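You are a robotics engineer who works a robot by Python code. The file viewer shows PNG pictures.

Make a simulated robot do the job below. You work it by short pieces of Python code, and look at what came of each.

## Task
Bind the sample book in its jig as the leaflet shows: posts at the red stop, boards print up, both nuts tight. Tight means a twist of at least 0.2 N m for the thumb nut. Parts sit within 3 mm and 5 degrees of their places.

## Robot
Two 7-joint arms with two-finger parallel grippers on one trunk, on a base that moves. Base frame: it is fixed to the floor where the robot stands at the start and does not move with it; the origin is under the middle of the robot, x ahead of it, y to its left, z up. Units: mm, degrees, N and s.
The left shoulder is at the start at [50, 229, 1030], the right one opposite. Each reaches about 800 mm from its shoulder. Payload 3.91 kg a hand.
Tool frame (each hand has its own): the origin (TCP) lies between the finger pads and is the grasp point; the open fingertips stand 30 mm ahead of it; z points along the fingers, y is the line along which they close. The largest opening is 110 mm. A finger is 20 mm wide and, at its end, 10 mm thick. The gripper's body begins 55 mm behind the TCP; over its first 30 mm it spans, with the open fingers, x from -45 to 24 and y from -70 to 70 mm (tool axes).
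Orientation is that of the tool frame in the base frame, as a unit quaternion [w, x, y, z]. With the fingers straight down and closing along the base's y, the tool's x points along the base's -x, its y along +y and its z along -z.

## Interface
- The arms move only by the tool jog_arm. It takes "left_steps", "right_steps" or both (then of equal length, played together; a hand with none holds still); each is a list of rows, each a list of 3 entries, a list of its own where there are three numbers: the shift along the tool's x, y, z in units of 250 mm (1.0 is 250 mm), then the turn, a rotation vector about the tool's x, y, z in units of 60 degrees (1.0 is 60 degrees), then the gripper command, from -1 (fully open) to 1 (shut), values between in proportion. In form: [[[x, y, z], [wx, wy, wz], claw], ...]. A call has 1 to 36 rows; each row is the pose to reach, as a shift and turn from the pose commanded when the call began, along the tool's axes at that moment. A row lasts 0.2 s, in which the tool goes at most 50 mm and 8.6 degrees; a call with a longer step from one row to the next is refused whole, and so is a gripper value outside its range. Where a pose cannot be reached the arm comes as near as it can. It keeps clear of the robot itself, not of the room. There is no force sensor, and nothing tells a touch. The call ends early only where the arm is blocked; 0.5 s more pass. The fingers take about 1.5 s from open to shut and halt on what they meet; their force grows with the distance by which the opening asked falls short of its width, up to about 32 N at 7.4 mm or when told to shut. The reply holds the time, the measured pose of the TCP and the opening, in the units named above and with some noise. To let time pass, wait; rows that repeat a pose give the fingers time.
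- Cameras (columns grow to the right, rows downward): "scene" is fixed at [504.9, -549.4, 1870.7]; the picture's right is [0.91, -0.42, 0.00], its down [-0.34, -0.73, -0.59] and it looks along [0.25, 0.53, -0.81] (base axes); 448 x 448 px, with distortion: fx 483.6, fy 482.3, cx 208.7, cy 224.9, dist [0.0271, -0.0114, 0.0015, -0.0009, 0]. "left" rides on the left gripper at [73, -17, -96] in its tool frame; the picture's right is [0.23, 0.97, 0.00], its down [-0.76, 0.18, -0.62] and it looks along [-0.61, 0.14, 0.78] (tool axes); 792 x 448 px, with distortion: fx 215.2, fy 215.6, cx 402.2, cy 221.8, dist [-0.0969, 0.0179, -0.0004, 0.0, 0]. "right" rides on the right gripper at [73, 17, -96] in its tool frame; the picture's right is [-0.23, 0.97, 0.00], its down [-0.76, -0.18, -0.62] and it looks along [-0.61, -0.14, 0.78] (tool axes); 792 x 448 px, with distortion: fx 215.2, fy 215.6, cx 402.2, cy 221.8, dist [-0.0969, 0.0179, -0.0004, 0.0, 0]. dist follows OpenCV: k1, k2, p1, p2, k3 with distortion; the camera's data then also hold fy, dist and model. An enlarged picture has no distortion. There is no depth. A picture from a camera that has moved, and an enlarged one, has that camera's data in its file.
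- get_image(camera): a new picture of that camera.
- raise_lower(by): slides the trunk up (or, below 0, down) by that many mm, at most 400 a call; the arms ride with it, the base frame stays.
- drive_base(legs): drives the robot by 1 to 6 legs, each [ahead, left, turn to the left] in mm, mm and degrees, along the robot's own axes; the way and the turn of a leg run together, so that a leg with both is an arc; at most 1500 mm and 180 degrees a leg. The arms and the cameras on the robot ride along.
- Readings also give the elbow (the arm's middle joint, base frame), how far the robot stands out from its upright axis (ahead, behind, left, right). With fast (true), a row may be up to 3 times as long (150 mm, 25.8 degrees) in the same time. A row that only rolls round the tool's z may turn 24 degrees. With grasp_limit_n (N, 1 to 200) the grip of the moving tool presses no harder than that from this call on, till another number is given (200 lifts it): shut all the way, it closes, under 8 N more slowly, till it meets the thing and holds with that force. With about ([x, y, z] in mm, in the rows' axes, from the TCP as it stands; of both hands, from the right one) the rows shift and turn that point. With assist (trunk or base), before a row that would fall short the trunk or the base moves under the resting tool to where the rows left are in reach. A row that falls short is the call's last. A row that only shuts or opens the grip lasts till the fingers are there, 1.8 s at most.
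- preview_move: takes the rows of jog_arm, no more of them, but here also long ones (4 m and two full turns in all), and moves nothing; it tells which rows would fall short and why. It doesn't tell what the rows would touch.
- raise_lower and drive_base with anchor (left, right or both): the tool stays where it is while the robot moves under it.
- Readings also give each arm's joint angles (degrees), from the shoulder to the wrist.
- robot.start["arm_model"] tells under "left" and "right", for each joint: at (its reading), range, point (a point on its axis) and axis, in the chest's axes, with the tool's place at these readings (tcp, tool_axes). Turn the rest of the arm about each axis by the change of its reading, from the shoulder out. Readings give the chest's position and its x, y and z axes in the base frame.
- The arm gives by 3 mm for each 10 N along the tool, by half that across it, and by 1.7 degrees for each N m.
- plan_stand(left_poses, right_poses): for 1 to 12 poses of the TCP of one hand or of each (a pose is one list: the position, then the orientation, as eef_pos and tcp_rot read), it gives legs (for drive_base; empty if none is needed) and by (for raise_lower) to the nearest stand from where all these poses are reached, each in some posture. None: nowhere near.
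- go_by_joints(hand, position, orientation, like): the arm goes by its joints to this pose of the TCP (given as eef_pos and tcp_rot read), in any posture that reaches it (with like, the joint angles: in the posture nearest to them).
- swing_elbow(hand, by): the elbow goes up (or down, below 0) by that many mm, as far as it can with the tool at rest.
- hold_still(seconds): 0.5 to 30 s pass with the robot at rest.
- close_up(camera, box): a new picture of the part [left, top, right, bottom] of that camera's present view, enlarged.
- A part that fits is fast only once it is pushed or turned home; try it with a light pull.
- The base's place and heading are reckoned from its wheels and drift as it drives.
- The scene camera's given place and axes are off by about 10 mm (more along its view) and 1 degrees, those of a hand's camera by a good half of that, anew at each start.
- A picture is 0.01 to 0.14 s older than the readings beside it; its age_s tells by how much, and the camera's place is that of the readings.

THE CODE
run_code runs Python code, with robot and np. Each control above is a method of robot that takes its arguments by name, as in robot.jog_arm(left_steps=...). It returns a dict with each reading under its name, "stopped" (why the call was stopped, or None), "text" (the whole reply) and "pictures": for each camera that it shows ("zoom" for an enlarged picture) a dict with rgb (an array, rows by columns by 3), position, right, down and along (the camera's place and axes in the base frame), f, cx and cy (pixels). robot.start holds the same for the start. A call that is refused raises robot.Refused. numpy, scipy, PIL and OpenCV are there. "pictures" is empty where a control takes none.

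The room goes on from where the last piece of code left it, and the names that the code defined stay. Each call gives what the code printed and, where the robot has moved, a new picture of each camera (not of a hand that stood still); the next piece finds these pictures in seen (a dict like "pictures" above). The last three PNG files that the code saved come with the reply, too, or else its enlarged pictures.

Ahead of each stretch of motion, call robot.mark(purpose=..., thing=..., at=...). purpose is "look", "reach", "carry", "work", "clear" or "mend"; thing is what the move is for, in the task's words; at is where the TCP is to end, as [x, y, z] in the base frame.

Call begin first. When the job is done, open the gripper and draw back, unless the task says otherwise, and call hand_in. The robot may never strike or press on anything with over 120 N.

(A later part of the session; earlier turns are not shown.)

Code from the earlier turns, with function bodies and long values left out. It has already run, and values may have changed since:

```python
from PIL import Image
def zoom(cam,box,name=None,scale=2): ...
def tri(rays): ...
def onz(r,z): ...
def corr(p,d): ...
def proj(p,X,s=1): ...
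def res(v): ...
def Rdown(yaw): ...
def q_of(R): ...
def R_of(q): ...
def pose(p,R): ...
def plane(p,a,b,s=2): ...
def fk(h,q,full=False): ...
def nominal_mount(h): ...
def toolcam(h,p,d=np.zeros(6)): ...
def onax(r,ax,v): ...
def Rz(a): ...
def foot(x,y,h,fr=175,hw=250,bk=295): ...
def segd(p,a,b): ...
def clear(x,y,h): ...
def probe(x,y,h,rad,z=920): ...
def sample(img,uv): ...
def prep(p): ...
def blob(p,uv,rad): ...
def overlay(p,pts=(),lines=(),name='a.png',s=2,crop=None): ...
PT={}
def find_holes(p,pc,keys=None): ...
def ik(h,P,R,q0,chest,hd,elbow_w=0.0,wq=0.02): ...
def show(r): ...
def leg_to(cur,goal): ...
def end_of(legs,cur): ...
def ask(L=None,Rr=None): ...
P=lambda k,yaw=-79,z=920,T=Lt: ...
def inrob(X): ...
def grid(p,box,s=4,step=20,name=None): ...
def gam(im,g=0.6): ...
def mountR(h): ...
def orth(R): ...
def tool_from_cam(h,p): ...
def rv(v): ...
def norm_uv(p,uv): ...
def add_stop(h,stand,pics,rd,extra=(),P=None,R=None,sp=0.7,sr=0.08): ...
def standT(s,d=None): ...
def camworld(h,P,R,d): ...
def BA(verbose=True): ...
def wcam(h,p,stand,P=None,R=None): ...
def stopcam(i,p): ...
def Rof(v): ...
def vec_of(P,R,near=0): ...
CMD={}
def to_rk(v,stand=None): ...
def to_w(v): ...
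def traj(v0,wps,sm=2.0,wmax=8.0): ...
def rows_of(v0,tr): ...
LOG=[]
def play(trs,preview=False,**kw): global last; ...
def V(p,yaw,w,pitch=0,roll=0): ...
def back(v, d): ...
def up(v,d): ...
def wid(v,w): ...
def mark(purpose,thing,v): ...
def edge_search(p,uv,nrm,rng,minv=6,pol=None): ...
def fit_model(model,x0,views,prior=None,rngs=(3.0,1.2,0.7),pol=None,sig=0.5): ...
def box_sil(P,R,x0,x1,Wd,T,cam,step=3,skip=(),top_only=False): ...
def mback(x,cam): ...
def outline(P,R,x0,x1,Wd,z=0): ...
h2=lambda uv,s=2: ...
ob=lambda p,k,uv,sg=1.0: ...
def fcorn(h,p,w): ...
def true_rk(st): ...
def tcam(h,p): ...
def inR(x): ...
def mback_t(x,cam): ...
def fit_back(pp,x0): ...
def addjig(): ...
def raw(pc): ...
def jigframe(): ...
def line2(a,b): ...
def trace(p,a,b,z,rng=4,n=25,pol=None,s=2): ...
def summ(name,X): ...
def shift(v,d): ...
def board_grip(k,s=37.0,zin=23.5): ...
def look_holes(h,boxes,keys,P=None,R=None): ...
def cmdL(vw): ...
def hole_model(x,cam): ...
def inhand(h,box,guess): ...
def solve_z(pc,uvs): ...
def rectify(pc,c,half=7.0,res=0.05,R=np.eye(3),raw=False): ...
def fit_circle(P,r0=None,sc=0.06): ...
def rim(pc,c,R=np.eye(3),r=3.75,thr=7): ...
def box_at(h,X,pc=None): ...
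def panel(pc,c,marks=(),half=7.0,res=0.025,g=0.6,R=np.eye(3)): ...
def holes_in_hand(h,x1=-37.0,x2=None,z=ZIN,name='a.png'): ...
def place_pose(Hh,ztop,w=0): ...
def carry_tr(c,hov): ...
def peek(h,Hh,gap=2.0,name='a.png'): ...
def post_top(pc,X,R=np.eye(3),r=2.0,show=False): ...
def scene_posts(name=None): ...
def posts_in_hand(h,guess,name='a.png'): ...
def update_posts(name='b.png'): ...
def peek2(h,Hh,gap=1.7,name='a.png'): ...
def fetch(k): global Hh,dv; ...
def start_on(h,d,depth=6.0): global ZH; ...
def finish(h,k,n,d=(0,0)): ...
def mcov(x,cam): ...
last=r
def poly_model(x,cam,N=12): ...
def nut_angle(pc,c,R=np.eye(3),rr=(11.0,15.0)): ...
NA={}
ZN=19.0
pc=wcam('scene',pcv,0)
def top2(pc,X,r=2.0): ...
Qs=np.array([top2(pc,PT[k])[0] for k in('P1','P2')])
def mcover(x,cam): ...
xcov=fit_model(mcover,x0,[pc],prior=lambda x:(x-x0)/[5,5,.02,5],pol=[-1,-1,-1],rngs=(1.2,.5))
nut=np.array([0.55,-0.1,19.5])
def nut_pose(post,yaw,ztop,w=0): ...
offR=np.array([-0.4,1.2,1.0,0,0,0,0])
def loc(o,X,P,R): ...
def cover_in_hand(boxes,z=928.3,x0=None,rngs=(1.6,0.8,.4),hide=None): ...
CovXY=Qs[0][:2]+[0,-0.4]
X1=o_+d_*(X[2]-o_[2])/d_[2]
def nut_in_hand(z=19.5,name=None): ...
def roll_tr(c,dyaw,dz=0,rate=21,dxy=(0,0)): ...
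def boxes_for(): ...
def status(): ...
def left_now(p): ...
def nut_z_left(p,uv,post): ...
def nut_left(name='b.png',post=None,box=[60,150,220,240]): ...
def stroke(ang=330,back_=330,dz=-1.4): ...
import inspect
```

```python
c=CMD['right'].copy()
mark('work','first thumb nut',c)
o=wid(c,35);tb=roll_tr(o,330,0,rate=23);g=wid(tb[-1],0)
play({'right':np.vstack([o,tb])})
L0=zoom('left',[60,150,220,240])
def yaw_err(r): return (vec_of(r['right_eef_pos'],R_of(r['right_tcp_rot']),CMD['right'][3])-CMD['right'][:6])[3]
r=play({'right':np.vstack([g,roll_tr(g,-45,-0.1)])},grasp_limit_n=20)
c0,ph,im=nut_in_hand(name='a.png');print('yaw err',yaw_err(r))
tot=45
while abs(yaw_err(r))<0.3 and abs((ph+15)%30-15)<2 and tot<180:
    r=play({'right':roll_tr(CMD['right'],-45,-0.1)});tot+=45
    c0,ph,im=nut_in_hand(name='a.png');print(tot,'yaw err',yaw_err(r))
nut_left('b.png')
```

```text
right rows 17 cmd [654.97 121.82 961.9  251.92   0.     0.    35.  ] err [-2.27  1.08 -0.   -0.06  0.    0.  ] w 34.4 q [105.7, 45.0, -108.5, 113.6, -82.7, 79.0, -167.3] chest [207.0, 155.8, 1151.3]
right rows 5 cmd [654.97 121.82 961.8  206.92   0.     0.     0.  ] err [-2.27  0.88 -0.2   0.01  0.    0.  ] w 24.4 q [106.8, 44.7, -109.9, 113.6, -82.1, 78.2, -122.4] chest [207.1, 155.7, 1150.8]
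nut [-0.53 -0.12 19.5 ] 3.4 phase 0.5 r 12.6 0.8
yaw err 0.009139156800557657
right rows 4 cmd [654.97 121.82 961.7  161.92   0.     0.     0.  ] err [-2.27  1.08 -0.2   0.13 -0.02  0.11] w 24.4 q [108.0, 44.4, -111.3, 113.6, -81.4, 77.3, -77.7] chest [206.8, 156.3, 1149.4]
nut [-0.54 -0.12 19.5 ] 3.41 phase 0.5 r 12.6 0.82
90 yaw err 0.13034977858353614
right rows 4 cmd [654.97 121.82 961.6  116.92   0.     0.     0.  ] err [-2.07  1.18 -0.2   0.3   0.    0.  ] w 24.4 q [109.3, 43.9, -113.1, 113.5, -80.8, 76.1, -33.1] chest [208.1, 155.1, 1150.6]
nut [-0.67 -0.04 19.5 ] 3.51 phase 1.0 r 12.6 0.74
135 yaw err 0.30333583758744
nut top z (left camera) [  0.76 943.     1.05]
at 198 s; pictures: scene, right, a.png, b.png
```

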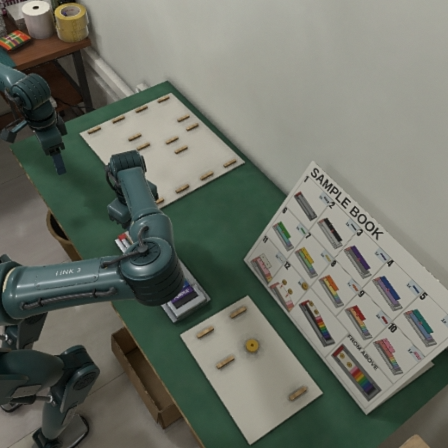

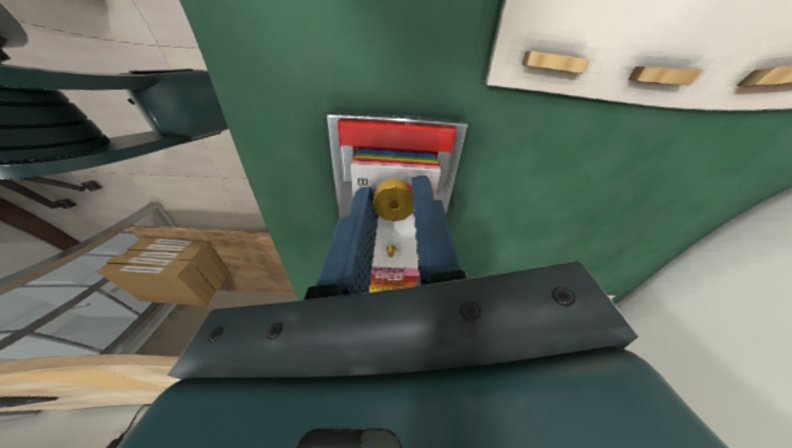

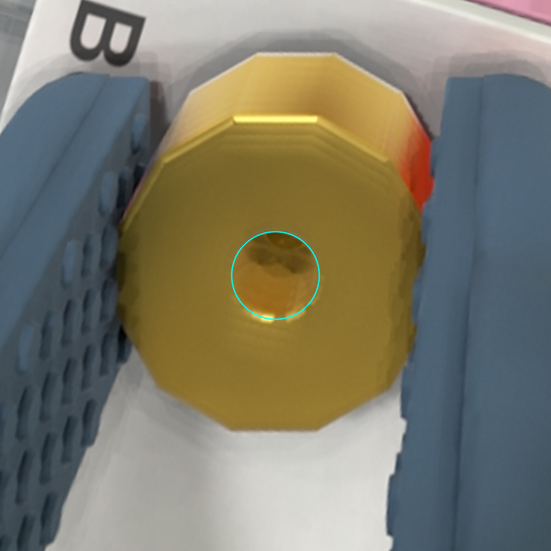

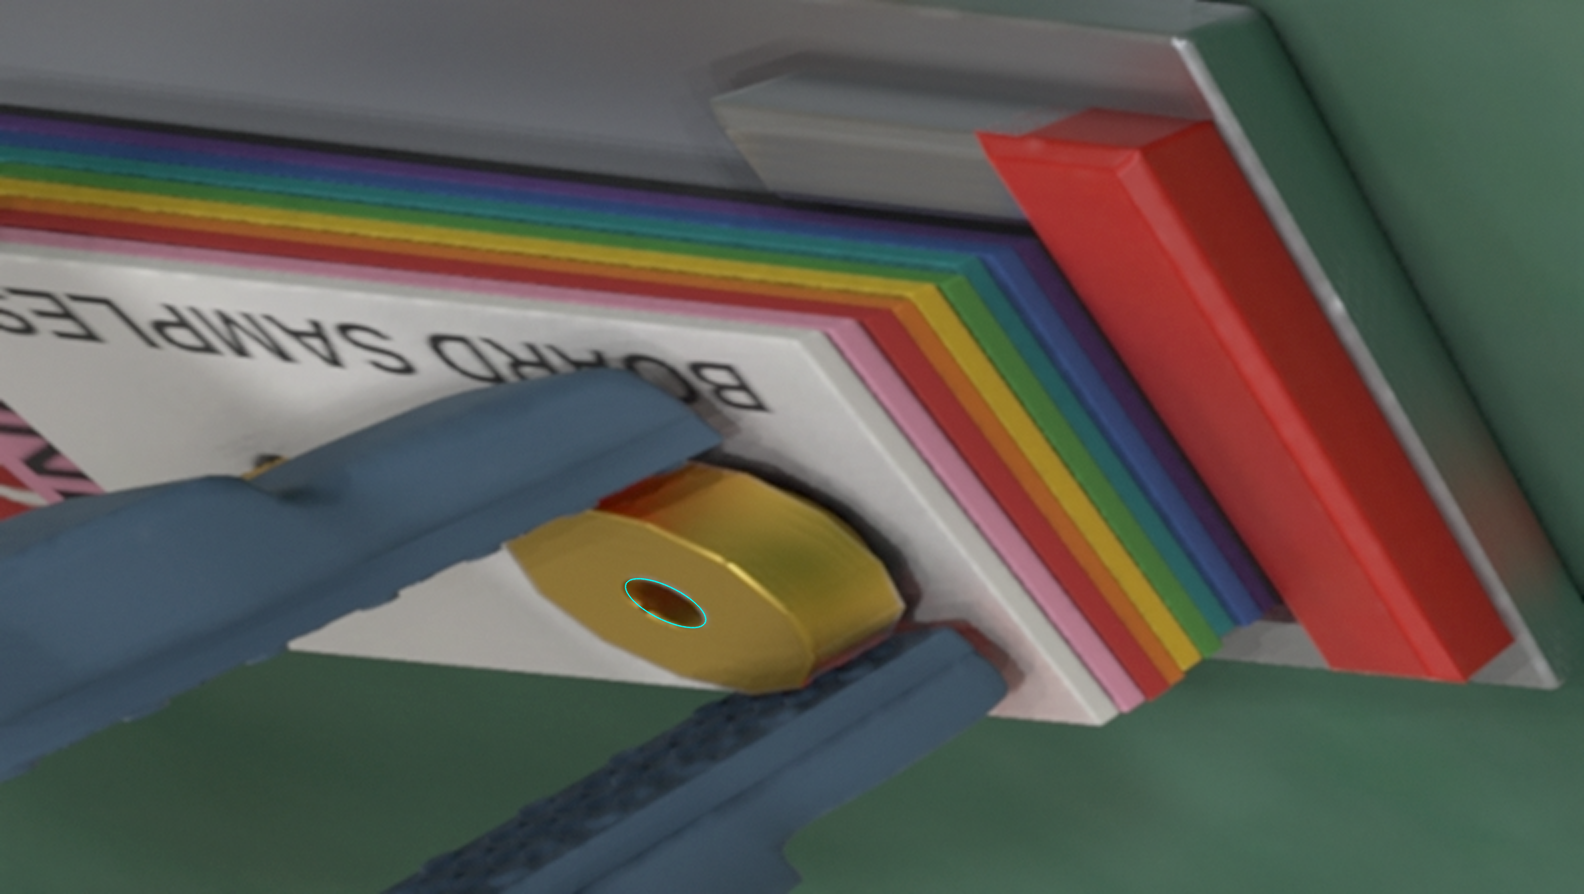

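```python
print([(round(l[3],1),np.round(l[2]-l[1][:6],2)) for l in LOG[-14:]])
r=play({'right':roll_tr(CMD['right'],-45,0)})
c0,ph,im=nut_in_hand(name='a.png');print('yaw err',yaw_err(r))
nut_left('b.png')
```

```text
[(156.7, array([-1.31,  1.99,  1.3 , -0.17,  0.16,  0.04])), (158.3, array([-0.17,  0.98, -0.1 ,  0.09,  0.1 , -0.06])), (162.2, array([-1.07,  0.78, -1.  , -0.07,  0.11,  0.23])), (166.2, array([-0.97,  0.68, -0.8 ,  0.1 , -0.09,  0.07])), (171.1, array([-0.27,  0.78,  0.3 ,  0.25, -0.09, -0.07])), (175.3, array([-0.57,  0.28,  0.  ,  0.  , -0.25,  0.04])), (180.2, array([-0.47,  1.78,  0.8 , -0.16, -0.16,  0.02])), (184.2, array([-0.67,  1.48,  0.5 ,  0.26, -0.23, -0.12])), (188.2, array([-1.87,  0.98, -0.  ,  0.1 , -0.11, -0.12])), (189.8, array([-1.87,  0.78, -0.2 ,  0.  , -0.09, -0.07])), (194.0, array([-2.27,  1.08, -0.  , -0.06,  0.  ,  0.  ])), (196.0, array([-2.27,  0.88, -0.2 ,  0.01,  0.  ,  0.  ])), (197.2, array([-2.27,  1.08, -0.2 ,  0.13, -0.02,  0.11])), (198.3, array([-2.07,  1.18, -0.2 ,  0.3 ,  0.  ,  0.  ]))]
right rows 4 cmd [654.97 121.82 961.6   71.92   0.     0.     0.  ] err [-0.27  1.68  1.1   0.26  0.    0.  ] w 24.9 q [110.7, 43.5, -115.0, 113.5, -80.1, 74.7, 11.7] chest [206.4, 155.7, 1151.1]
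nut [-0.09 -0.07 19.5 ] 3.45 phase 15.0 r 12.6 0.81
yaw err 0.25671983145215904
nut top z (left camera) [ -0.04 946.4   -0.9 ]
at 199 s; pictures: scene, right, a.png, b.png
```

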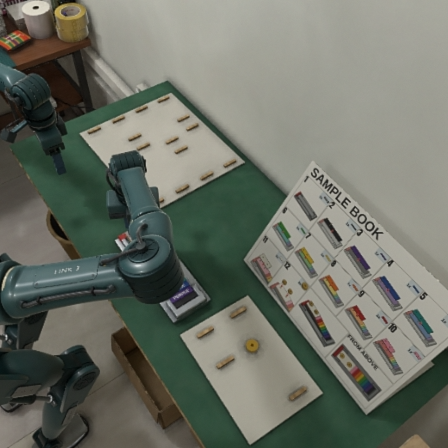

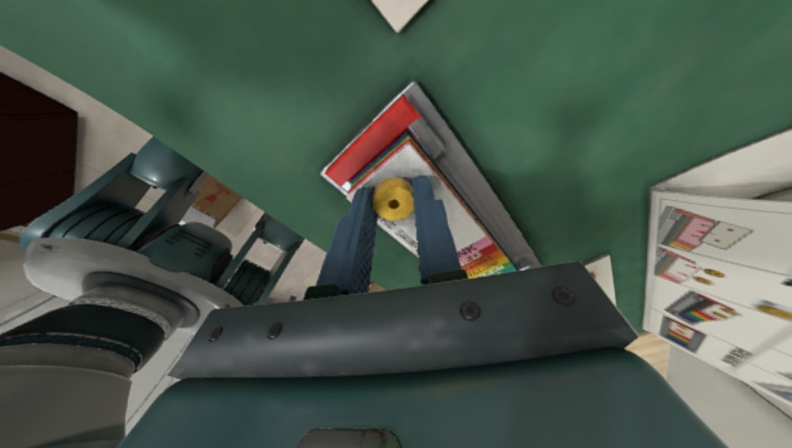

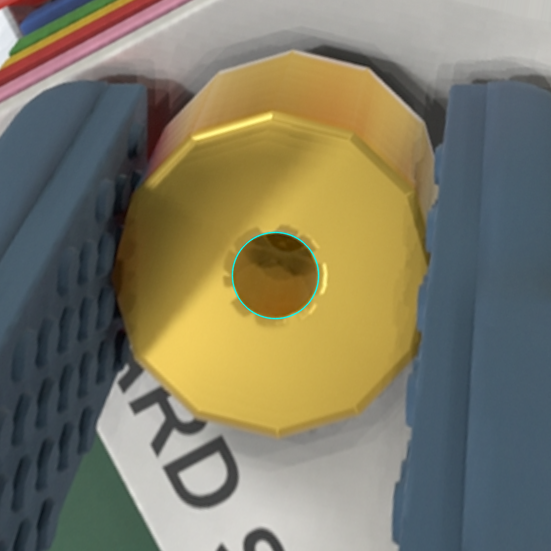

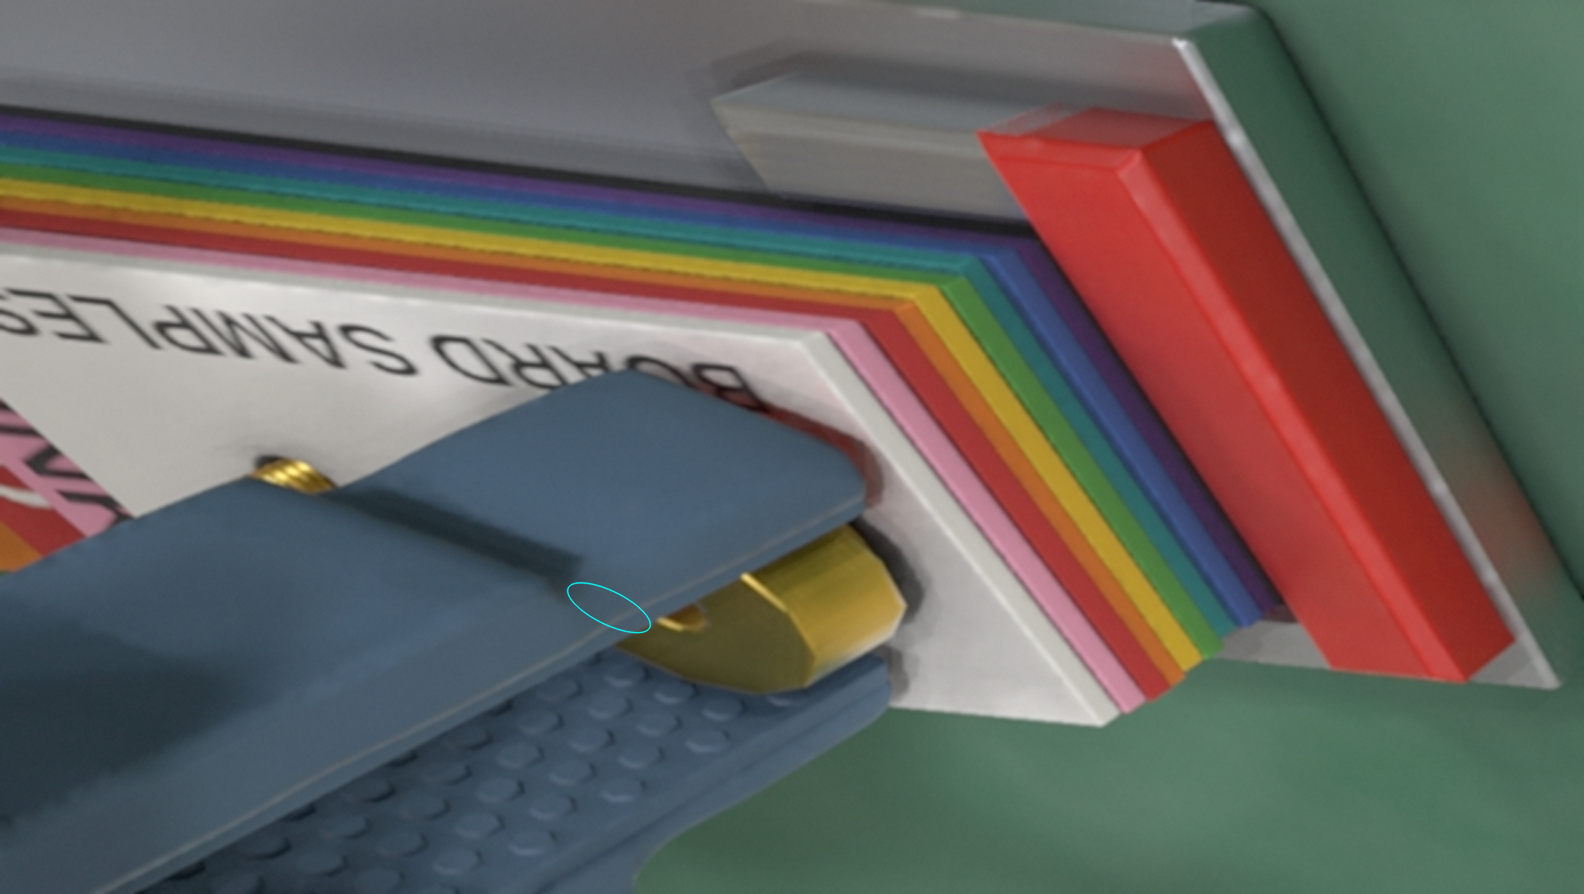

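```python
def avg_err(n=12):
    E=[];Q=[]
    for i in range(n):
        r=robot.get_image(camera='right')
        E.append(vec_of(r['right_eef_pos'],R_of(r['right_tcp_rot']),CMD['right'][3])-CMD['right'][:6]);Q.append(r['right_joint angles']+[r['right_width']])
    E=np.array(E);print('mean',E.mean(0),'sd',E.std(0),'q',np.mean(Q,0),np.std(Q,0),r['time']);return E
E=avg_err()
print(last['text'])
```

```text
Traceback (most recent call last):
  File "code87", line 7, in <module>
    E=avg_err()
  File "code87", line 5, in avg_err
    E.append(vec_of(r['right_eef_pos'],R_of(r['right_tcp_rot']),CMD['right'][3])-CMD['right'][:6]);Q.append(r['right_joint angles']+[r['right_width']])
                    ~^^^^^^^^^^^^^^^^^
KeyError: 'right_eef_pos'
at 199 s; pictures: none, as the robot has not moved
```

```python
r=robot.get_image(camera='right');print(r.keys());print(r['text']);print({k:v for k,v in r['pictures']['right'].items() if k!='rgb'})
print(last['text'])
for i in range(6):
    p=robot.get_image(camera='right')['pictures']['right'];print(p['position'],p['right'],p['down'])
```

```text
dict_keys(['stopped', 'text', 'taken', 'pictures'])
taken
{'position': array([ 692.1,  185.9, 1058.5]), 'right': array([ 0.86, -0.51, -0.  ]), 'down': array([-0.4 , -0.67,  0.62]), 'along': array([-0.32, -0.53, -0.78]), 'f': 215.2, 'cx': 402.2, 'cy': 221.8, 'fy': 215.6, 'dist': array([-0.1 ,  0.02, -0.  ,  0.  ,  0.  ]), 'model': 'radial', 'age_s': 0.027}
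time: 199.4
left_eef_pos: [533.3, 380.6, 1000.4]
left_tcp_rot: [0.002, -0.046, 0.999, 0.0]
left_width: 68.3
left_joint angles: [91.1, 37.1, -83.8, 117.0, -86.3, 95.6, -113.1]
left_elbow: [372.5, 633.9, 1159.4]
right_eef_pos: [654.7, 123.5, 962.7]
right_tcp_rot: [0.0, 0.808, 0.589, 0.0]
right_width: 24.9
right_joint angles: [110.7, 43.5, -115.0, 113.5, -80.1, 74.7, 11.7]
right_elbow: [603.8, -162.8, 1228.3]
right joints allow a turn about the tool's z of: [170.0, -180.0]
trunk travel left (down, up): [-372.0, 131.0]
robot x, y, heading: [209.2, 154.9, 18.5]
stands out: [497.0, 295.0, 461.0, 498.0]
chest position: [206.4, 155.7, 1151.1]
chest axes: [[0.9483, 0.3173, 0.0], [-0.3173, 0.9483, 0.0], [0.0, 0.0, 1.0]]
[ 692.1  185.9 1058.5] [ 0.86 -0.51 -0.  ] [-0.4  -0.67  0.62]
[ 692.1  185.9 1058.5] [ 0.86 -0.51 -0.  ] [-0.4  -0.67  0.62]
[ 692.1  185.9 1058.5] [ 0.86 -0.51 -0.  ] [-0.4  -0.67  0.62]
[ 692.1  185.9 1058.5] [ 0.86 -0.51 -0.  ] [-0.4  -0.67  0.62]
[ 692.1  185.9 1058.5] [ 0.86 -0.51 -0.  ] [-0.4  -0.67  0.62]
[ 692.1  185.9 1058.5] [ 0.86 -0.51 -0.  ] [-0.4  -0.67  0.62]
at 199 s; pictures: none, as the robot has not moved
```

```python
La=zoom('left',[60,150,220,240])
mark('work','first thumb nut',CMD['right'])
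c=CMD['right'].copy()
r=play({'right':np.vstack([c,roll_tr(c,-20,0,rate=7)])},grasp_limit_n=200)
c0,ph,im=nut_in_hand(name='a.png');print('yaw err',yaw_err(r))
Lb=zoom('left',[60,150,220,240])
Rload=robot.get_image(camera='right')['pictures']['right']
Image.fromarray(np.vstack([gam(La['rgb'],.8)[::2,::2],gam(Lb['rgb'],.8)[::2,::2]])).save('b.png')
```

```text
right rows 6 cmd [654.97 121.82 961.6   51.92   0.     0.     0.  ] err [-0.27  1.68  1.1   0.44  0.15  0.05] w 24.2 q [111.8, 43.2, -116.5, 113.6, -79.6, 73.7, 31.4] chest [206.5, 155.7, 1151.5]
nut [-0.07 -0.16 19.5 ] 3.45 phase 27.0 r 12.0 0.86
yaw err 0.43655835550542577
at 201 s; pictures: scene, right, a.png, b.png
```

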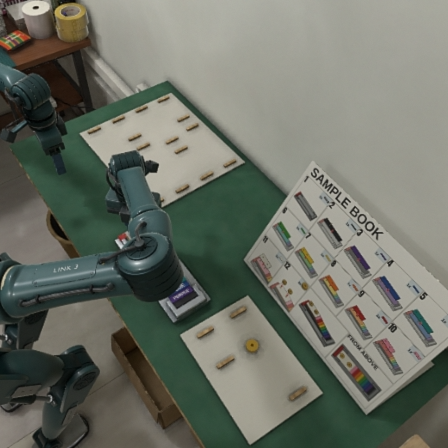

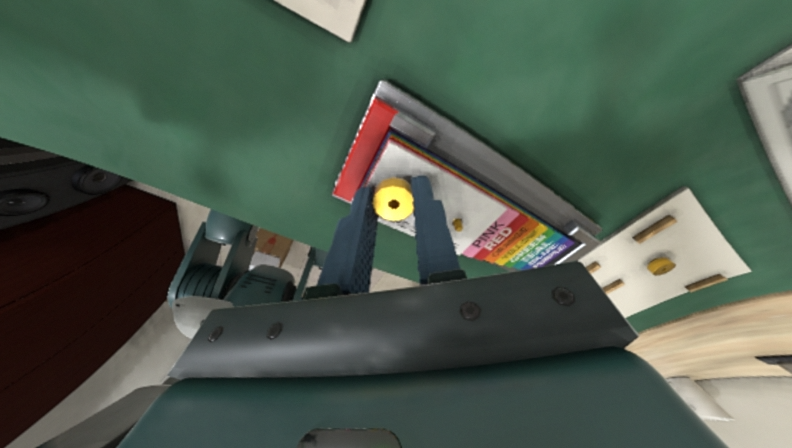

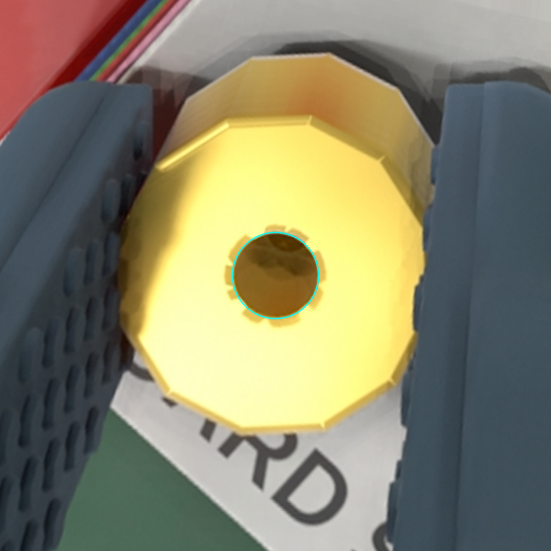

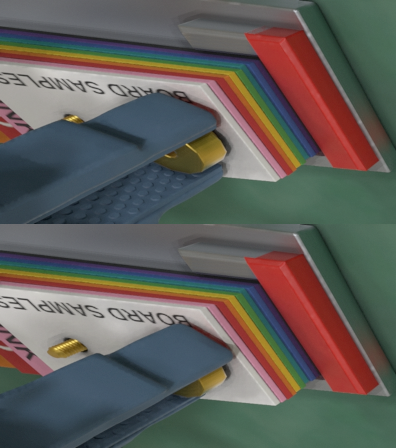

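```python
import cv2
c=CMD['right'].copy();o=wid(c,40)
mark('clear','first thumb nut',o)
r=play({'right':o[None]})
Rfree=robot.get_image(camera='right')['pictures']['right']
def spring(A,B):
    K=np.array([[215.2,0,402.2],[0,215.6,221.8],[0,0,1]]);D=np.array([-0.0969,0.0179,-0.0004,0,0])
    a=cv2.cvtColor(A['rgb'],cv2.COLOR_RGB2GRAY);b=cv2.cvtColor(B['rgb'],cv2.COLOR_RGB2GRAY)
    m=np.full(a.shape,255,np.uint8);m[165:,290:480]=0;m[255:,150:660]=0;m[330:]=0
    p=cv2.goodFeaturesToTrack(a,300,0.01,5,mask=m);q,st,_=cv2.calcOpticalFlowPyrLK(a,b,p,None,winSize=(13,13),maxLevel=1)
    p=p[st[:,0]==1];q=q[st[:,0]==1]
    u=cv2.undistortPoints(p,K,D)[:,0];w=cv2.undistortPoints(q,K,D)[:,0]
    Rc=np.array([A['right'],A['down'],A['along']]);d=np.c_[u,np.ones(len(u))]@Rc
    t=(890-A['position'][2])/d[:,2];P=A['position']+d*t[:,None]
    # keep what lies on the table, beyond its near edge
    n=np.array([np.cos(np.radians(10.5)),np.sin(np.radians(10.5))]);s=(P[:,:2]-Qs[0][:2])@n
    k=(t>0)&(t<600)&(s>-70)&(s<260);P=P[k];w=w[k]
    from scipy.optimize import least_squares
    from scipy.spatial.transform import Rotation as Rt
    def res(x):
        Y=(Rt.from_rotvec(np.radians(x[3:])).inv().apply(P-A['position']-x[:3]))@Rc.T;return ((Y[:,:2]/Y[:,2:]-w)*215).ravel()
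    s_=least_squares(res,np.zeros(6),loss='soft_l1',f_scale=0.1);print(len(P),'camera moved',s_.x,'rms',np.std(s_.fun));return s_.x
x=spring(Rload,Rfree);print('twist held at rest ~',abs(x[5])/1.7)
print('yaw err',yaw_err(r))
nut_left('b.png')
```

```text
right rows 1 cmd [654.97 121.82 961.6   51.92   0.     0.    40.  ] err [-0.27  1.68  1.1  -0.08  0.15  0.05] w 40.6 q [111.8, 43.2, -116.5, 113.6, -79.6, 73.7, 31.9] chest [206.5, 155.7, 1151.5]
153 camera moved [ 0.63 -0.72 -0.22 -0.02  0.06 -0.55] rms 18.987308843473425
twist held at rest ~ 0.3248650191724042
yaw err -0.07611445136154771
nut top z (left camera) [  0.12 941.8    0.3 ]
at 202 s; pictures: scene, right, b.png
```

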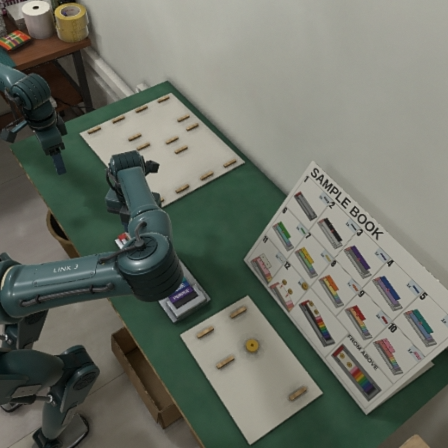

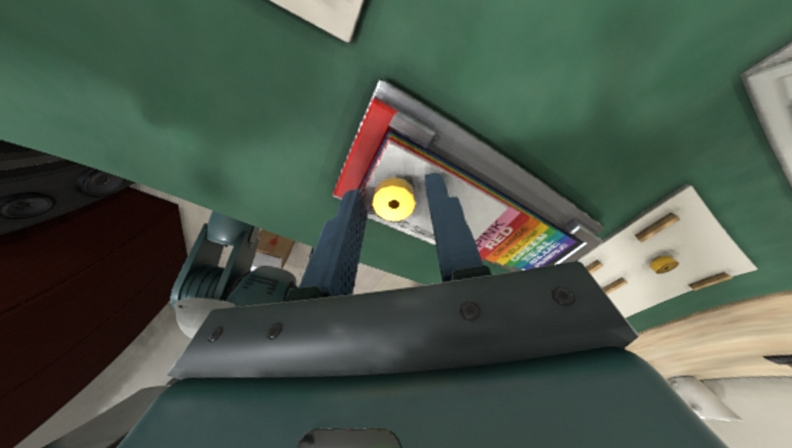

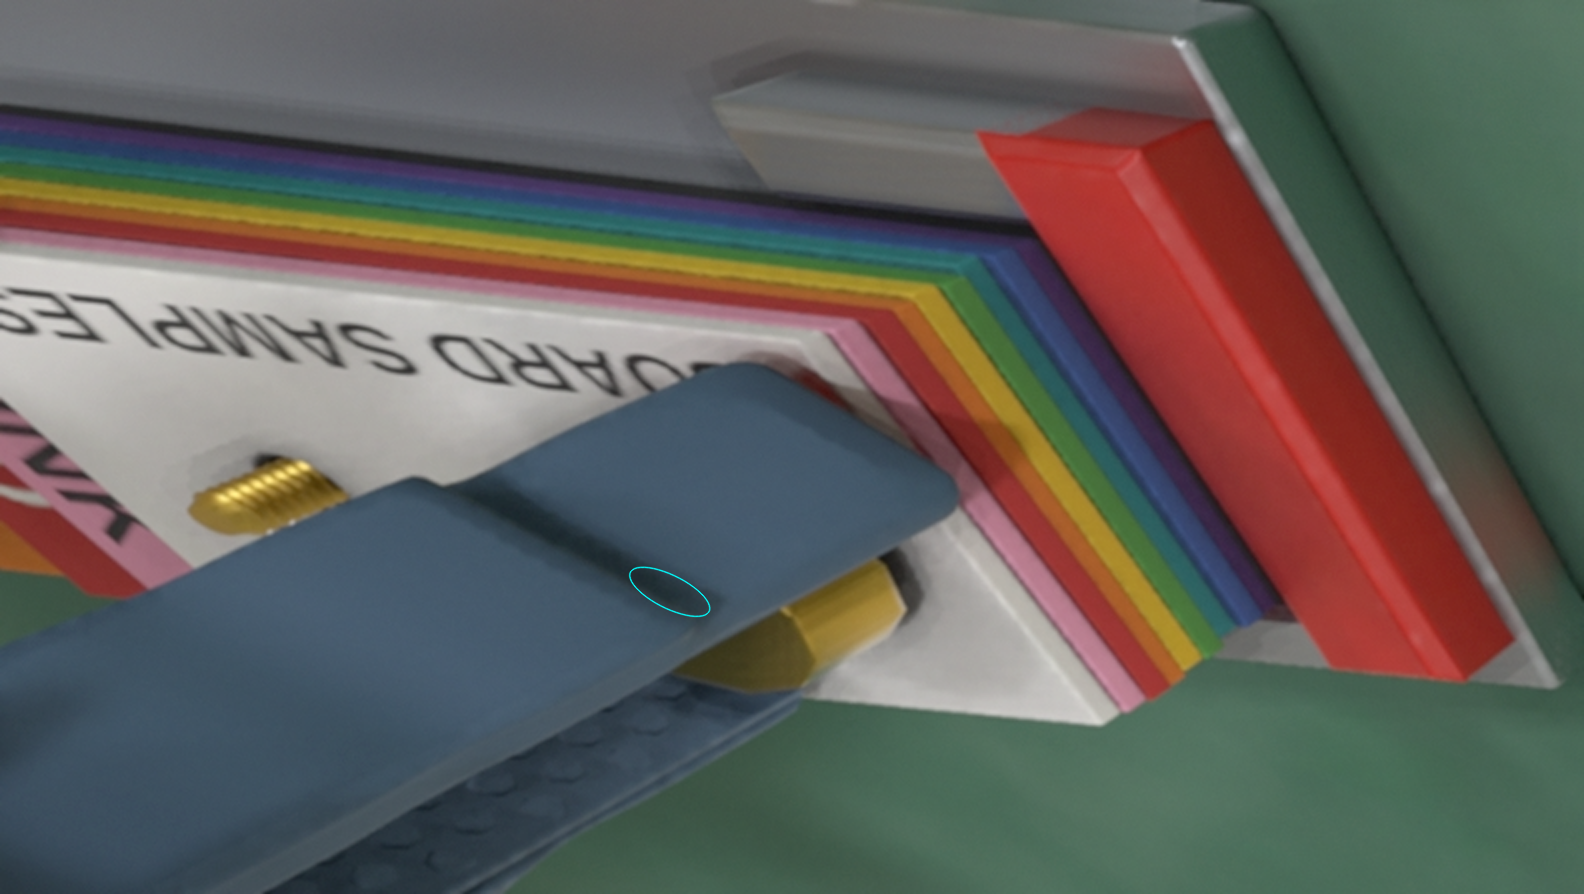

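```python
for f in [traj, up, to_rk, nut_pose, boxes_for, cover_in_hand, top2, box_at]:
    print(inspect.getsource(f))
c=CMD['right'].copy()
GB=to_rk(V(PT['nutB']+[0,0,ZN],90+NA['nutB']+30,40))-offR;print(GB)
a=up(c,28);b=GB.copy();b[2]=a[2];b[:2]=GB[:2]+(c[:2]-GB[:2])*0.12
trB=traj(c,[(a,25),(b,45),(up(GB,25),30),(GB,12)]);print(np.round(trB,1))
play({'right':trB},preview=True)
pc=wcam('scene',zoom('scene',[200,290,300,390]));overlay(pc,[proj(pc,PT['nutB'][None])[0]],name='a.png')
```

```text
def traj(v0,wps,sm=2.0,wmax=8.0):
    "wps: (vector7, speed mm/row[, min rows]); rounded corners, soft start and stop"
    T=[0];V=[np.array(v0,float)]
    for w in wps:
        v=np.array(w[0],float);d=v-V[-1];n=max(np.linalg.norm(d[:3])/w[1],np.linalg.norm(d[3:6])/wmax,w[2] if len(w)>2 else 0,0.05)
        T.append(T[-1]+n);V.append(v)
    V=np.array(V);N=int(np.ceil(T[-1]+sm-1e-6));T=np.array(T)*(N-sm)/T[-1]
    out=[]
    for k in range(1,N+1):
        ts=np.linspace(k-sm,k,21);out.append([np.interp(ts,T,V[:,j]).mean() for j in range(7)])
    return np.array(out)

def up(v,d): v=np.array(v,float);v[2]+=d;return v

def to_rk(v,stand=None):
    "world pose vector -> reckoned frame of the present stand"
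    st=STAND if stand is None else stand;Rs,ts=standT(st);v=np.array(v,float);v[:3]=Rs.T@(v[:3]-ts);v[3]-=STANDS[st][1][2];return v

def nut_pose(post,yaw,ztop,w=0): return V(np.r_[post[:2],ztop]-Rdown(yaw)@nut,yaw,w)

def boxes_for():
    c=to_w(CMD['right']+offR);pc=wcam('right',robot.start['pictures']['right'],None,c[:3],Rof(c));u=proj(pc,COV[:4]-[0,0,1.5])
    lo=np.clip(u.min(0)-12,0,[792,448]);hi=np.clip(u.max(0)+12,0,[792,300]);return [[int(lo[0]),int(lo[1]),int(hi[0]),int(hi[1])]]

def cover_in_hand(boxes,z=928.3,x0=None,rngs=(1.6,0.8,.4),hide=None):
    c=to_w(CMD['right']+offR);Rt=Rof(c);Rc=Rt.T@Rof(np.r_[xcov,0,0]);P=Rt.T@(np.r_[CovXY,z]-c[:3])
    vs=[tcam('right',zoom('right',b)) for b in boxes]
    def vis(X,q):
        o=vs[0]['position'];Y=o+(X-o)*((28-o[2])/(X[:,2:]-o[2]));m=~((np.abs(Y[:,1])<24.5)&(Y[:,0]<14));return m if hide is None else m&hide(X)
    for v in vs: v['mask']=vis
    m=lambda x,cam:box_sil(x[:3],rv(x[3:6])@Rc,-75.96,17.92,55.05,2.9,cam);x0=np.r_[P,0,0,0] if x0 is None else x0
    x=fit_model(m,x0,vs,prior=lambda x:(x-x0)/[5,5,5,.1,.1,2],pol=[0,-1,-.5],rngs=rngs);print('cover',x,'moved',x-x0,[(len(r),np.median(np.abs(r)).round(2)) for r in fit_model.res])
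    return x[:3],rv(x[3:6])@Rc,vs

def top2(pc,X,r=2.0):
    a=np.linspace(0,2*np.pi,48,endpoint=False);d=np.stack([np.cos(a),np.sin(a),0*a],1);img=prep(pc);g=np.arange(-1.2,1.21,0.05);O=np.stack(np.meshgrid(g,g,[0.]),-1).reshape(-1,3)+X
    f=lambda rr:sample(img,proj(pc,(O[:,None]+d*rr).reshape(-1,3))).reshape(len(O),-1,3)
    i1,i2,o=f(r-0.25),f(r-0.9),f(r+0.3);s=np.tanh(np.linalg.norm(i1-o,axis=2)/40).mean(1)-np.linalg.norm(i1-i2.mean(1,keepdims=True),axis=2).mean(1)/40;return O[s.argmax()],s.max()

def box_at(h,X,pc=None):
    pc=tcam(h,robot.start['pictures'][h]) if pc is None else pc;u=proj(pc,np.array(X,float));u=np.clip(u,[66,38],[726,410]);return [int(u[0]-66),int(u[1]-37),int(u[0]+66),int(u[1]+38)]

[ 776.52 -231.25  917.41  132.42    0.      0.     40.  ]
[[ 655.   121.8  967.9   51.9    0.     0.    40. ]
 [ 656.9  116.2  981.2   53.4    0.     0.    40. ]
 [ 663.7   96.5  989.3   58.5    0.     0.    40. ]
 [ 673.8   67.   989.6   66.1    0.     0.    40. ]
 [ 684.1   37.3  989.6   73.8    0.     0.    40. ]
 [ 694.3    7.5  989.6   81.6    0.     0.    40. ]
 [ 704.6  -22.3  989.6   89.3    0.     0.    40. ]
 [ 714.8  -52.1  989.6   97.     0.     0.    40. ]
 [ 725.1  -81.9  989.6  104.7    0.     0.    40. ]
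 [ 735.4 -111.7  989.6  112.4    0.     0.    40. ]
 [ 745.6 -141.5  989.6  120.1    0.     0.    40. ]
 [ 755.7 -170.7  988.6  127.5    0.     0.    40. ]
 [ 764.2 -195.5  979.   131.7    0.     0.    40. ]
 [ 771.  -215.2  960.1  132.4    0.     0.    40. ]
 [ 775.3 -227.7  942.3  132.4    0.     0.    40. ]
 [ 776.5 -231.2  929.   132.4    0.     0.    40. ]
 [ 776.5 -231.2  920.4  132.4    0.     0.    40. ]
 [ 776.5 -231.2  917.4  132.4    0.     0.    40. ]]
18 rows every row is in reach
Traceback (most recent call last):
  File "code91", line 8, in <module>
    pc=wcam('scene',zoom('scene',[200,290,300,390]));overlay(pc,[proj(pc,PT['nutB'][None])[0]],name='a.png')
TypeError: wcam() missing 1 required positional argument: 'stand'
at 202 s; pictures: scene, 439_zoom.png
```

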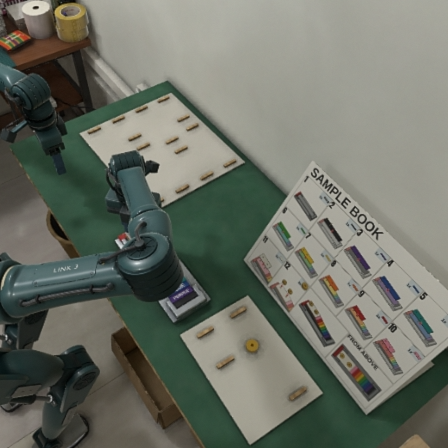

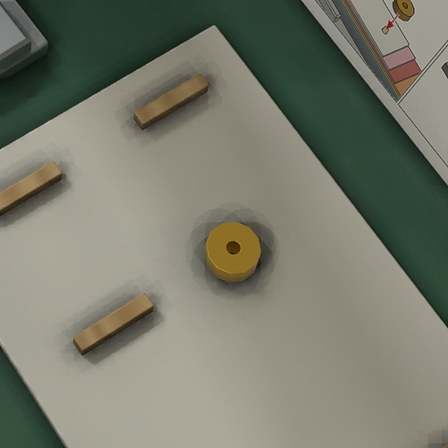

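```python
trB=traj(c,[(a,25),(b,45),(up(GB,32),30),(GB,13)])
mark('reach','second thumb nut',GB)
r=play({'right':np.vstack([trB,wid(GB,0)])},grasp_limit_n=20)
c0,ph,im=nut_in_hand(name='a.png')
pcs=wcam('scene',zoom('scene',[108,205,183,280]),0)
Q2,s=top2(pcs,Qs[1]+[0.5,0.1,0]);print(Q2,s,Qs[1])
aa=np.linspace(0,2*np.pi,49);dd=np.stack([np.cos(aa),np.sin(aa),0*aa],1)
Image.fromarray(pcs['rgb']).resize((896,896),Image.BICUBIC).save('b.png')
```

```text
right rows 19 cmd [ 776.52 -231.25  917.41  132.42    0.      0.      0.  ] err [ 0.08  0.05 -0.01  0.19 -0.1  -0.05] w 24.7 q [105.2, 80.0, -116.7, 82.0, -85.8, 78.5, -113.2] chest [206.9, 155.1, 1154.7]
nut [ 0.02 -0.27 19.5 ] 3.41 phase 0.5 r 12.7 0.75
[664.4   70.95 936.45] 0.01922701338400823 [663.95  70.75 936.45]
at 207 s; pictures: scene, right, a.png, b.png
```

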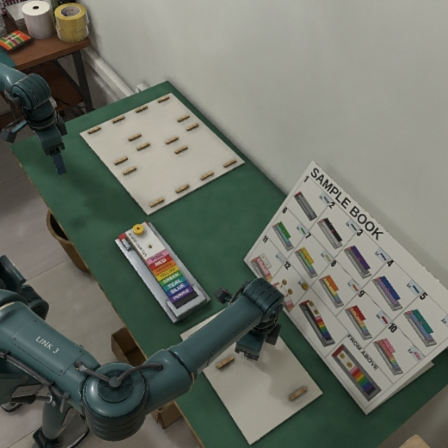

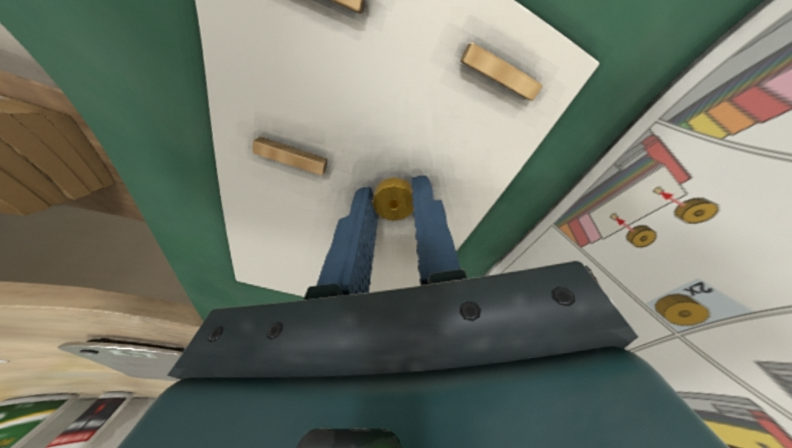

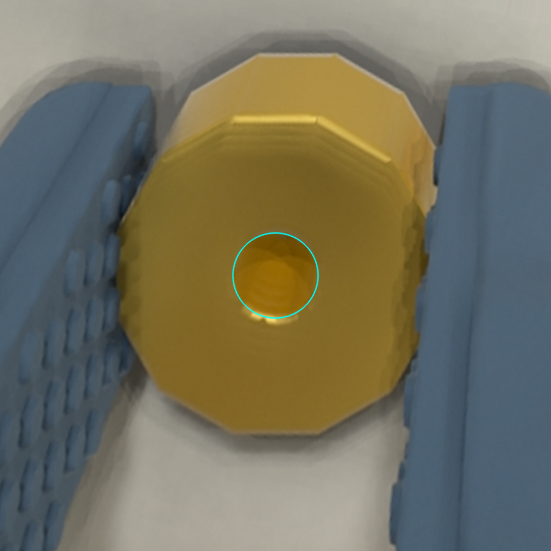

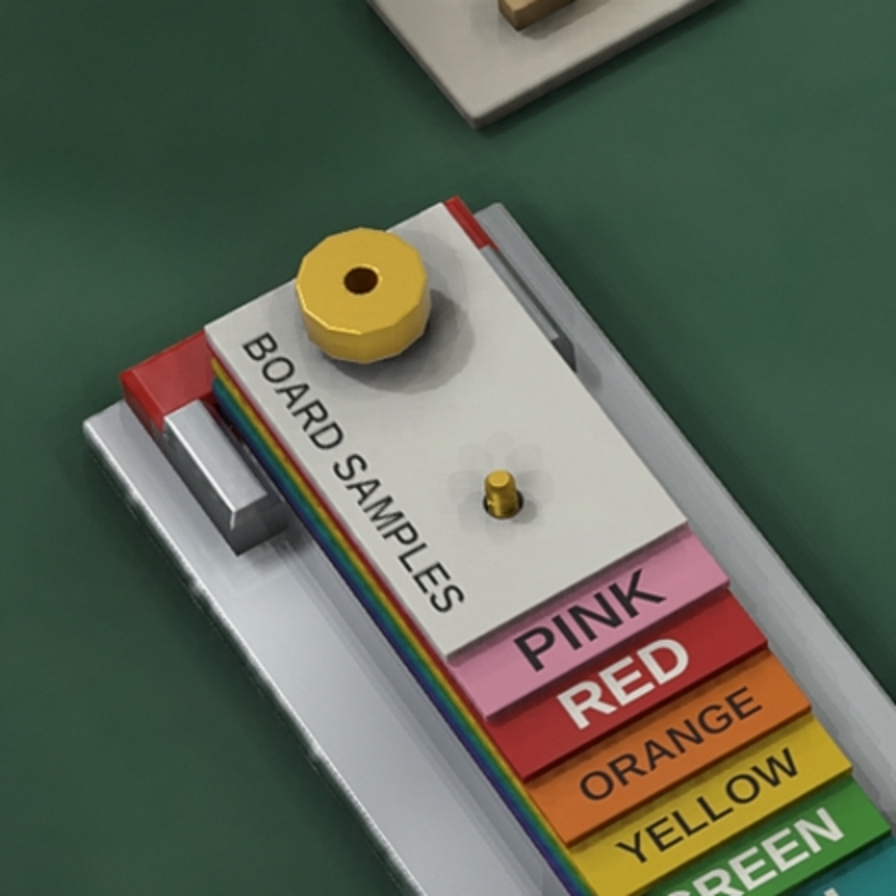

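```python
print(CovXY,xcov,X1,nut)
x0=np.r_[CovXY,928.3,0,0,0];Rc0=Rof(np.r_[0,0,0,xcov,0,0,0][:6]) if False else None
Image.fromarray(panel(pcs,Q2,[(Q2,2.0,(0,255,255))],half=10,res=0.03,g=1.0)).save('a.png')
```

```text
[654.48 121.59] [654.21 120.52 929.5  100.63] [ 0.27  0.08 -8.55] [ 0.55 -0.1  19.5 ]
at 207 s; pictures: a.png
```

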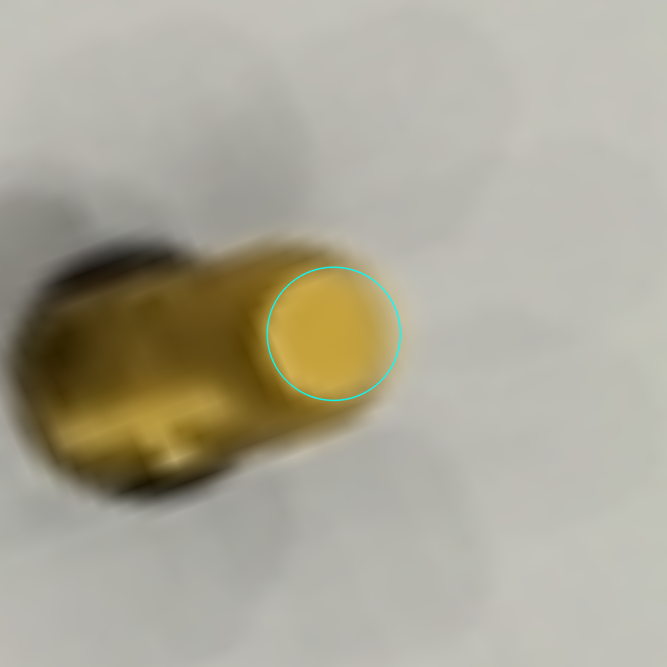

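```python
Rc=Rof(np.r_[xcov,0,0]);x0=np.r_[CovXY,928.3,0,0,0]
m=lambda x,cam:box_sil(x[:3],rv(x[3:6])@Rc,-75.96,17.92,55.05,2.9,cam)
pcs2=dict(pcs);pcs2['mask']=lambda X,q:np.linalg.norm(q-np.array([181,147]),axis=1)>42
xs=fit_model(m,x0,[pcs2],prior=lambda x:(x-x0)/[5,5,.05,.1,.1,2],pol=[0,-1,-.5],rngs=(1.6,.8,.4));print(xs,[(len(r),np.median(np.abs(r))) for r in fit_model.res])
Rn=rv(xs[3:6])@Rc;X2=Rn.T@(Q2-xs[:3]);print('X2',X2)
M=fit_model.M[0];overlay(pcs,list(M[0][M[2]]),[proj(pcs,outline(xs[:3],Rn,-75.96,17.92,55.05))],name='a.png')
nut=c0.copy()
hov=to_rk(nut_pose(Q2,250,936.4+2+14))-offR;print(hov, CMD['right'])
c=CMD['right'].copy()
a=up(c,30);b=c+(hov-c)*0.22;b[2]=985;d=c+(hov-c)*0.9;d[2]=988;d[3]=hov[3]-6
trC=traj(c,[(a,22),(b,40),(d,45),(up(hov,10),22),(hov,7)],wmax=8.3);print(np.round(trC,1))
play({'right':trC},preview=True)
```

```text
[654.94 122.09 928.3   -1.64   0.    -0.62] [(156, np.float64(0.18917100529256384))]
X2 [-52.21   0.38  -6.69]
[664.16  70.02 970.9  249.92   0.     0.     0.  ] [ 776.52 -231.25  917.41  132.42    0.      0.      0.  ]
[[ 776.5 -231.2  923.1  132.4    0.     0.     0. ]
 [ 775.7 -229.   938.   133.3    0.     0.     0. ]
 [ 771.4 -217.4  954.3  137.8    0.     0.     0. ]
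 [ 763.9 -197.4  966.6  145.6    0.     0.     0. ]
 [ 756.1 -176.5  977.8  153.8    0.     0.     0. ]
 [ 748.6 -156.3  984.1  162.     0.     0.     0. ]
 [ 741.2 -136.6  985.4  170.1    0.     0.     0. ]
 [ 733.9 -117.   985.7  178.3    0.     0.     0. ]
 [ 726.6  -97.5  986.   186.5    0.     0.     0. ]
 [ 719.3  -77.9  986.3  194.7    0.     0.     0. ]
 [ 712.1  -58.4  986.6  202.8    0.     0.     0. ]
 [ 704.8  -38.9  986.8  211.     0.     0.     0. ]
 [ 697.5  -19.3  987.1  219.2    0.     0.     0. ]
 [ 690.2    0.2  987.4  227.3    0.     0.     0. ]
 [ 682.9   19.8  987.7  235.5    0.     0.     0. ]
 [ 675.6   39.4  986.8  242.6    0.     0.     0. ]
 [ 668.7   58.   983.3  247.5    0.     0.     0. ]
 [ 664.8   68.3  977.6  249.6    0.     0.     0. ]
 [ 664.2   70.   972.7  249.9    0.     0.     0. ]
 [ 664.2   70.   970.9  249.9    0.     0.     0. ]]
20 rows every row is in reach
at 207 s; pictures: scene, a.png
```

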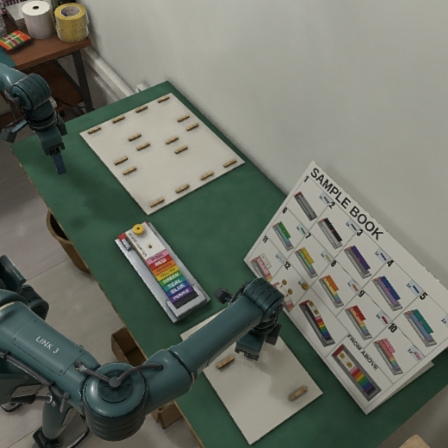

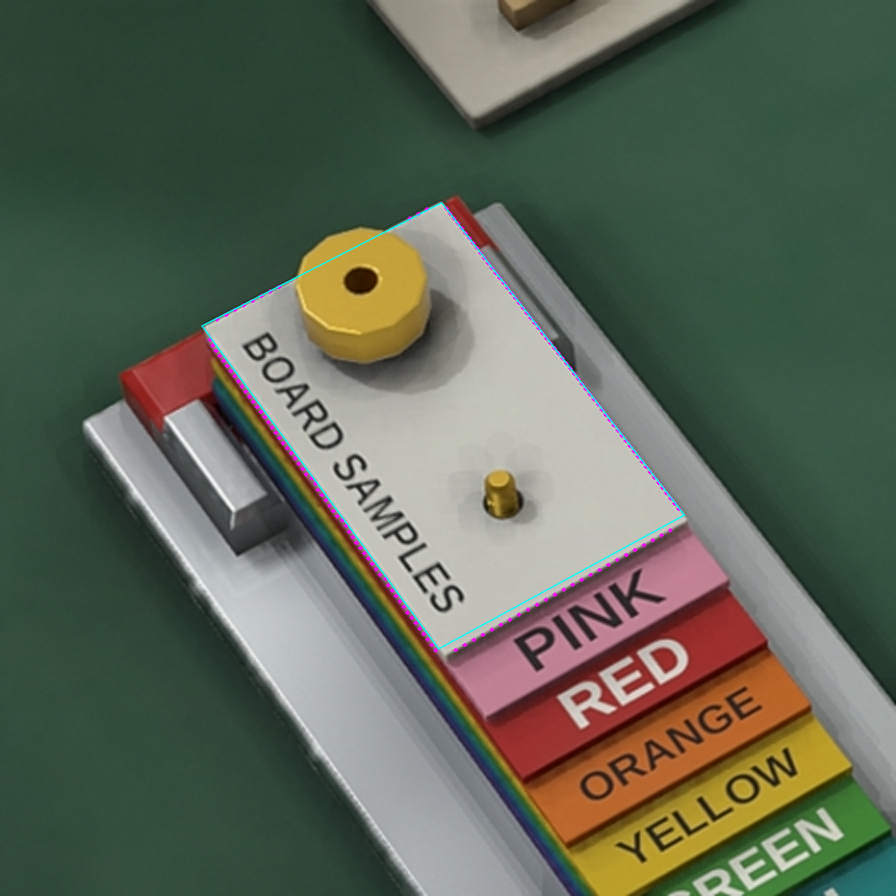

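```python
m3=lambda x,cam:box_sil(np.r_[x[:2],928.3],rv([0,0,x[2]])@Rc,-75.96,17.92,55.05,2.9,cam)
for pol in ([0,-1,-.5],[-1,-1,-1],None):
    x3=fit_model(m3,np.r_[CovXY+[0.5,0.1],0],[pcs2],pol=pol,rngs=(1.0,.6,.4));Rn=rv([0,0,x3[2]])@Rc;print(pol,x3,[(len(r),np.median(np.abs(r))) for r in fit_model.res],'X2',Rn.T@(Q2-np.r_[x3[:2],928.3]))
M=fit_model.M[0];overlay(pcs,list(M[0][M[2]]),[proj(pcs,outline(np.r_[x3[:2],928.3],Rn,-75.96,17.92,55.05))],name='a.png',s=3,crop=[250,250,1100,1050])
```

```text
[0, -1, -0.5] [655.01 121.72  -0.22] [(131, np.float64(0.15704447624343043))] X2 [-51.63   0.05  -8.15]
[-1, -1, -1] [654.99 121.72  -0.18] [(131, np.float64(0.14027417647119322))] X2 [-51.64   0.04  -8.15]
None [654.99 121.72  -0.19] [(131, np.float64(0.12791894789937497))] X2 [-51.64   0.05  -8.15]
at 207 s; pictures: a.png
```

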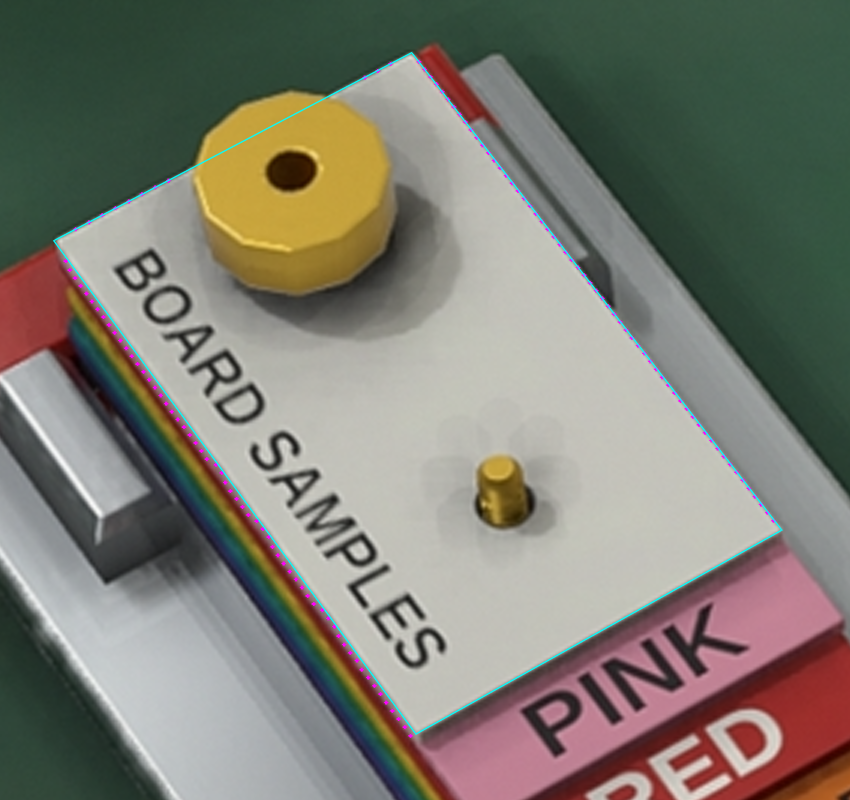

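```python
X2=np.array([-51.7,-0.02,-8.4]);CovXY=x3[:2].copy();xcov[3]+=0.19*0
mark('carry','second thumb nut',hov)
r=play({'right':trC})
def status2():
    Pcv,Rcv,vs=cover_in_hand(boxes_for());M=fit_model.M[0];p=Pcv+Rcv@X2;print('post',p)
    overlay(vs[0],list(M[0][M[2]]),[proj(vs[0],outline(Pcv,Rcv,-75.96,17.92,55.05))],name='c.png',s=1)
    c0,ph,im=nut_in_hand(name='a.png')
    Ln=zoom('left',[20,160,180,250]);overlay(dict(Ln,rgb=gam(Ln['rgb'],.8)),name='b.png');return p,c0,ph
p2,c0,ph=status2()
```

```text
right rows 20 cmd [664.16  70.02 970.9  249.92   0.     0.     0.  ] err [-0.86  1.48 -0.    0.13  0.23  0.12] w 24.4 q [109.6, 54.1, -112.0, 116.3, -82.5, 79.8, -172.1] chest [207.6, 156.0, 1154.2]
cover [-45.88  26.36  42.97   0.02   0.01   0.25] moved [-1.41  0.42 -0.63  0.02  0.01  0.25] [(100, np.float64(0.1))]
post [-1.27  0.24 34.55]
nut [ 0.1  -0.26 19.5 ] 3.42 phase 0.5 r 12.7 0.79
at 211 s; pictures: scene, right, c.png, a.png, b.png
```

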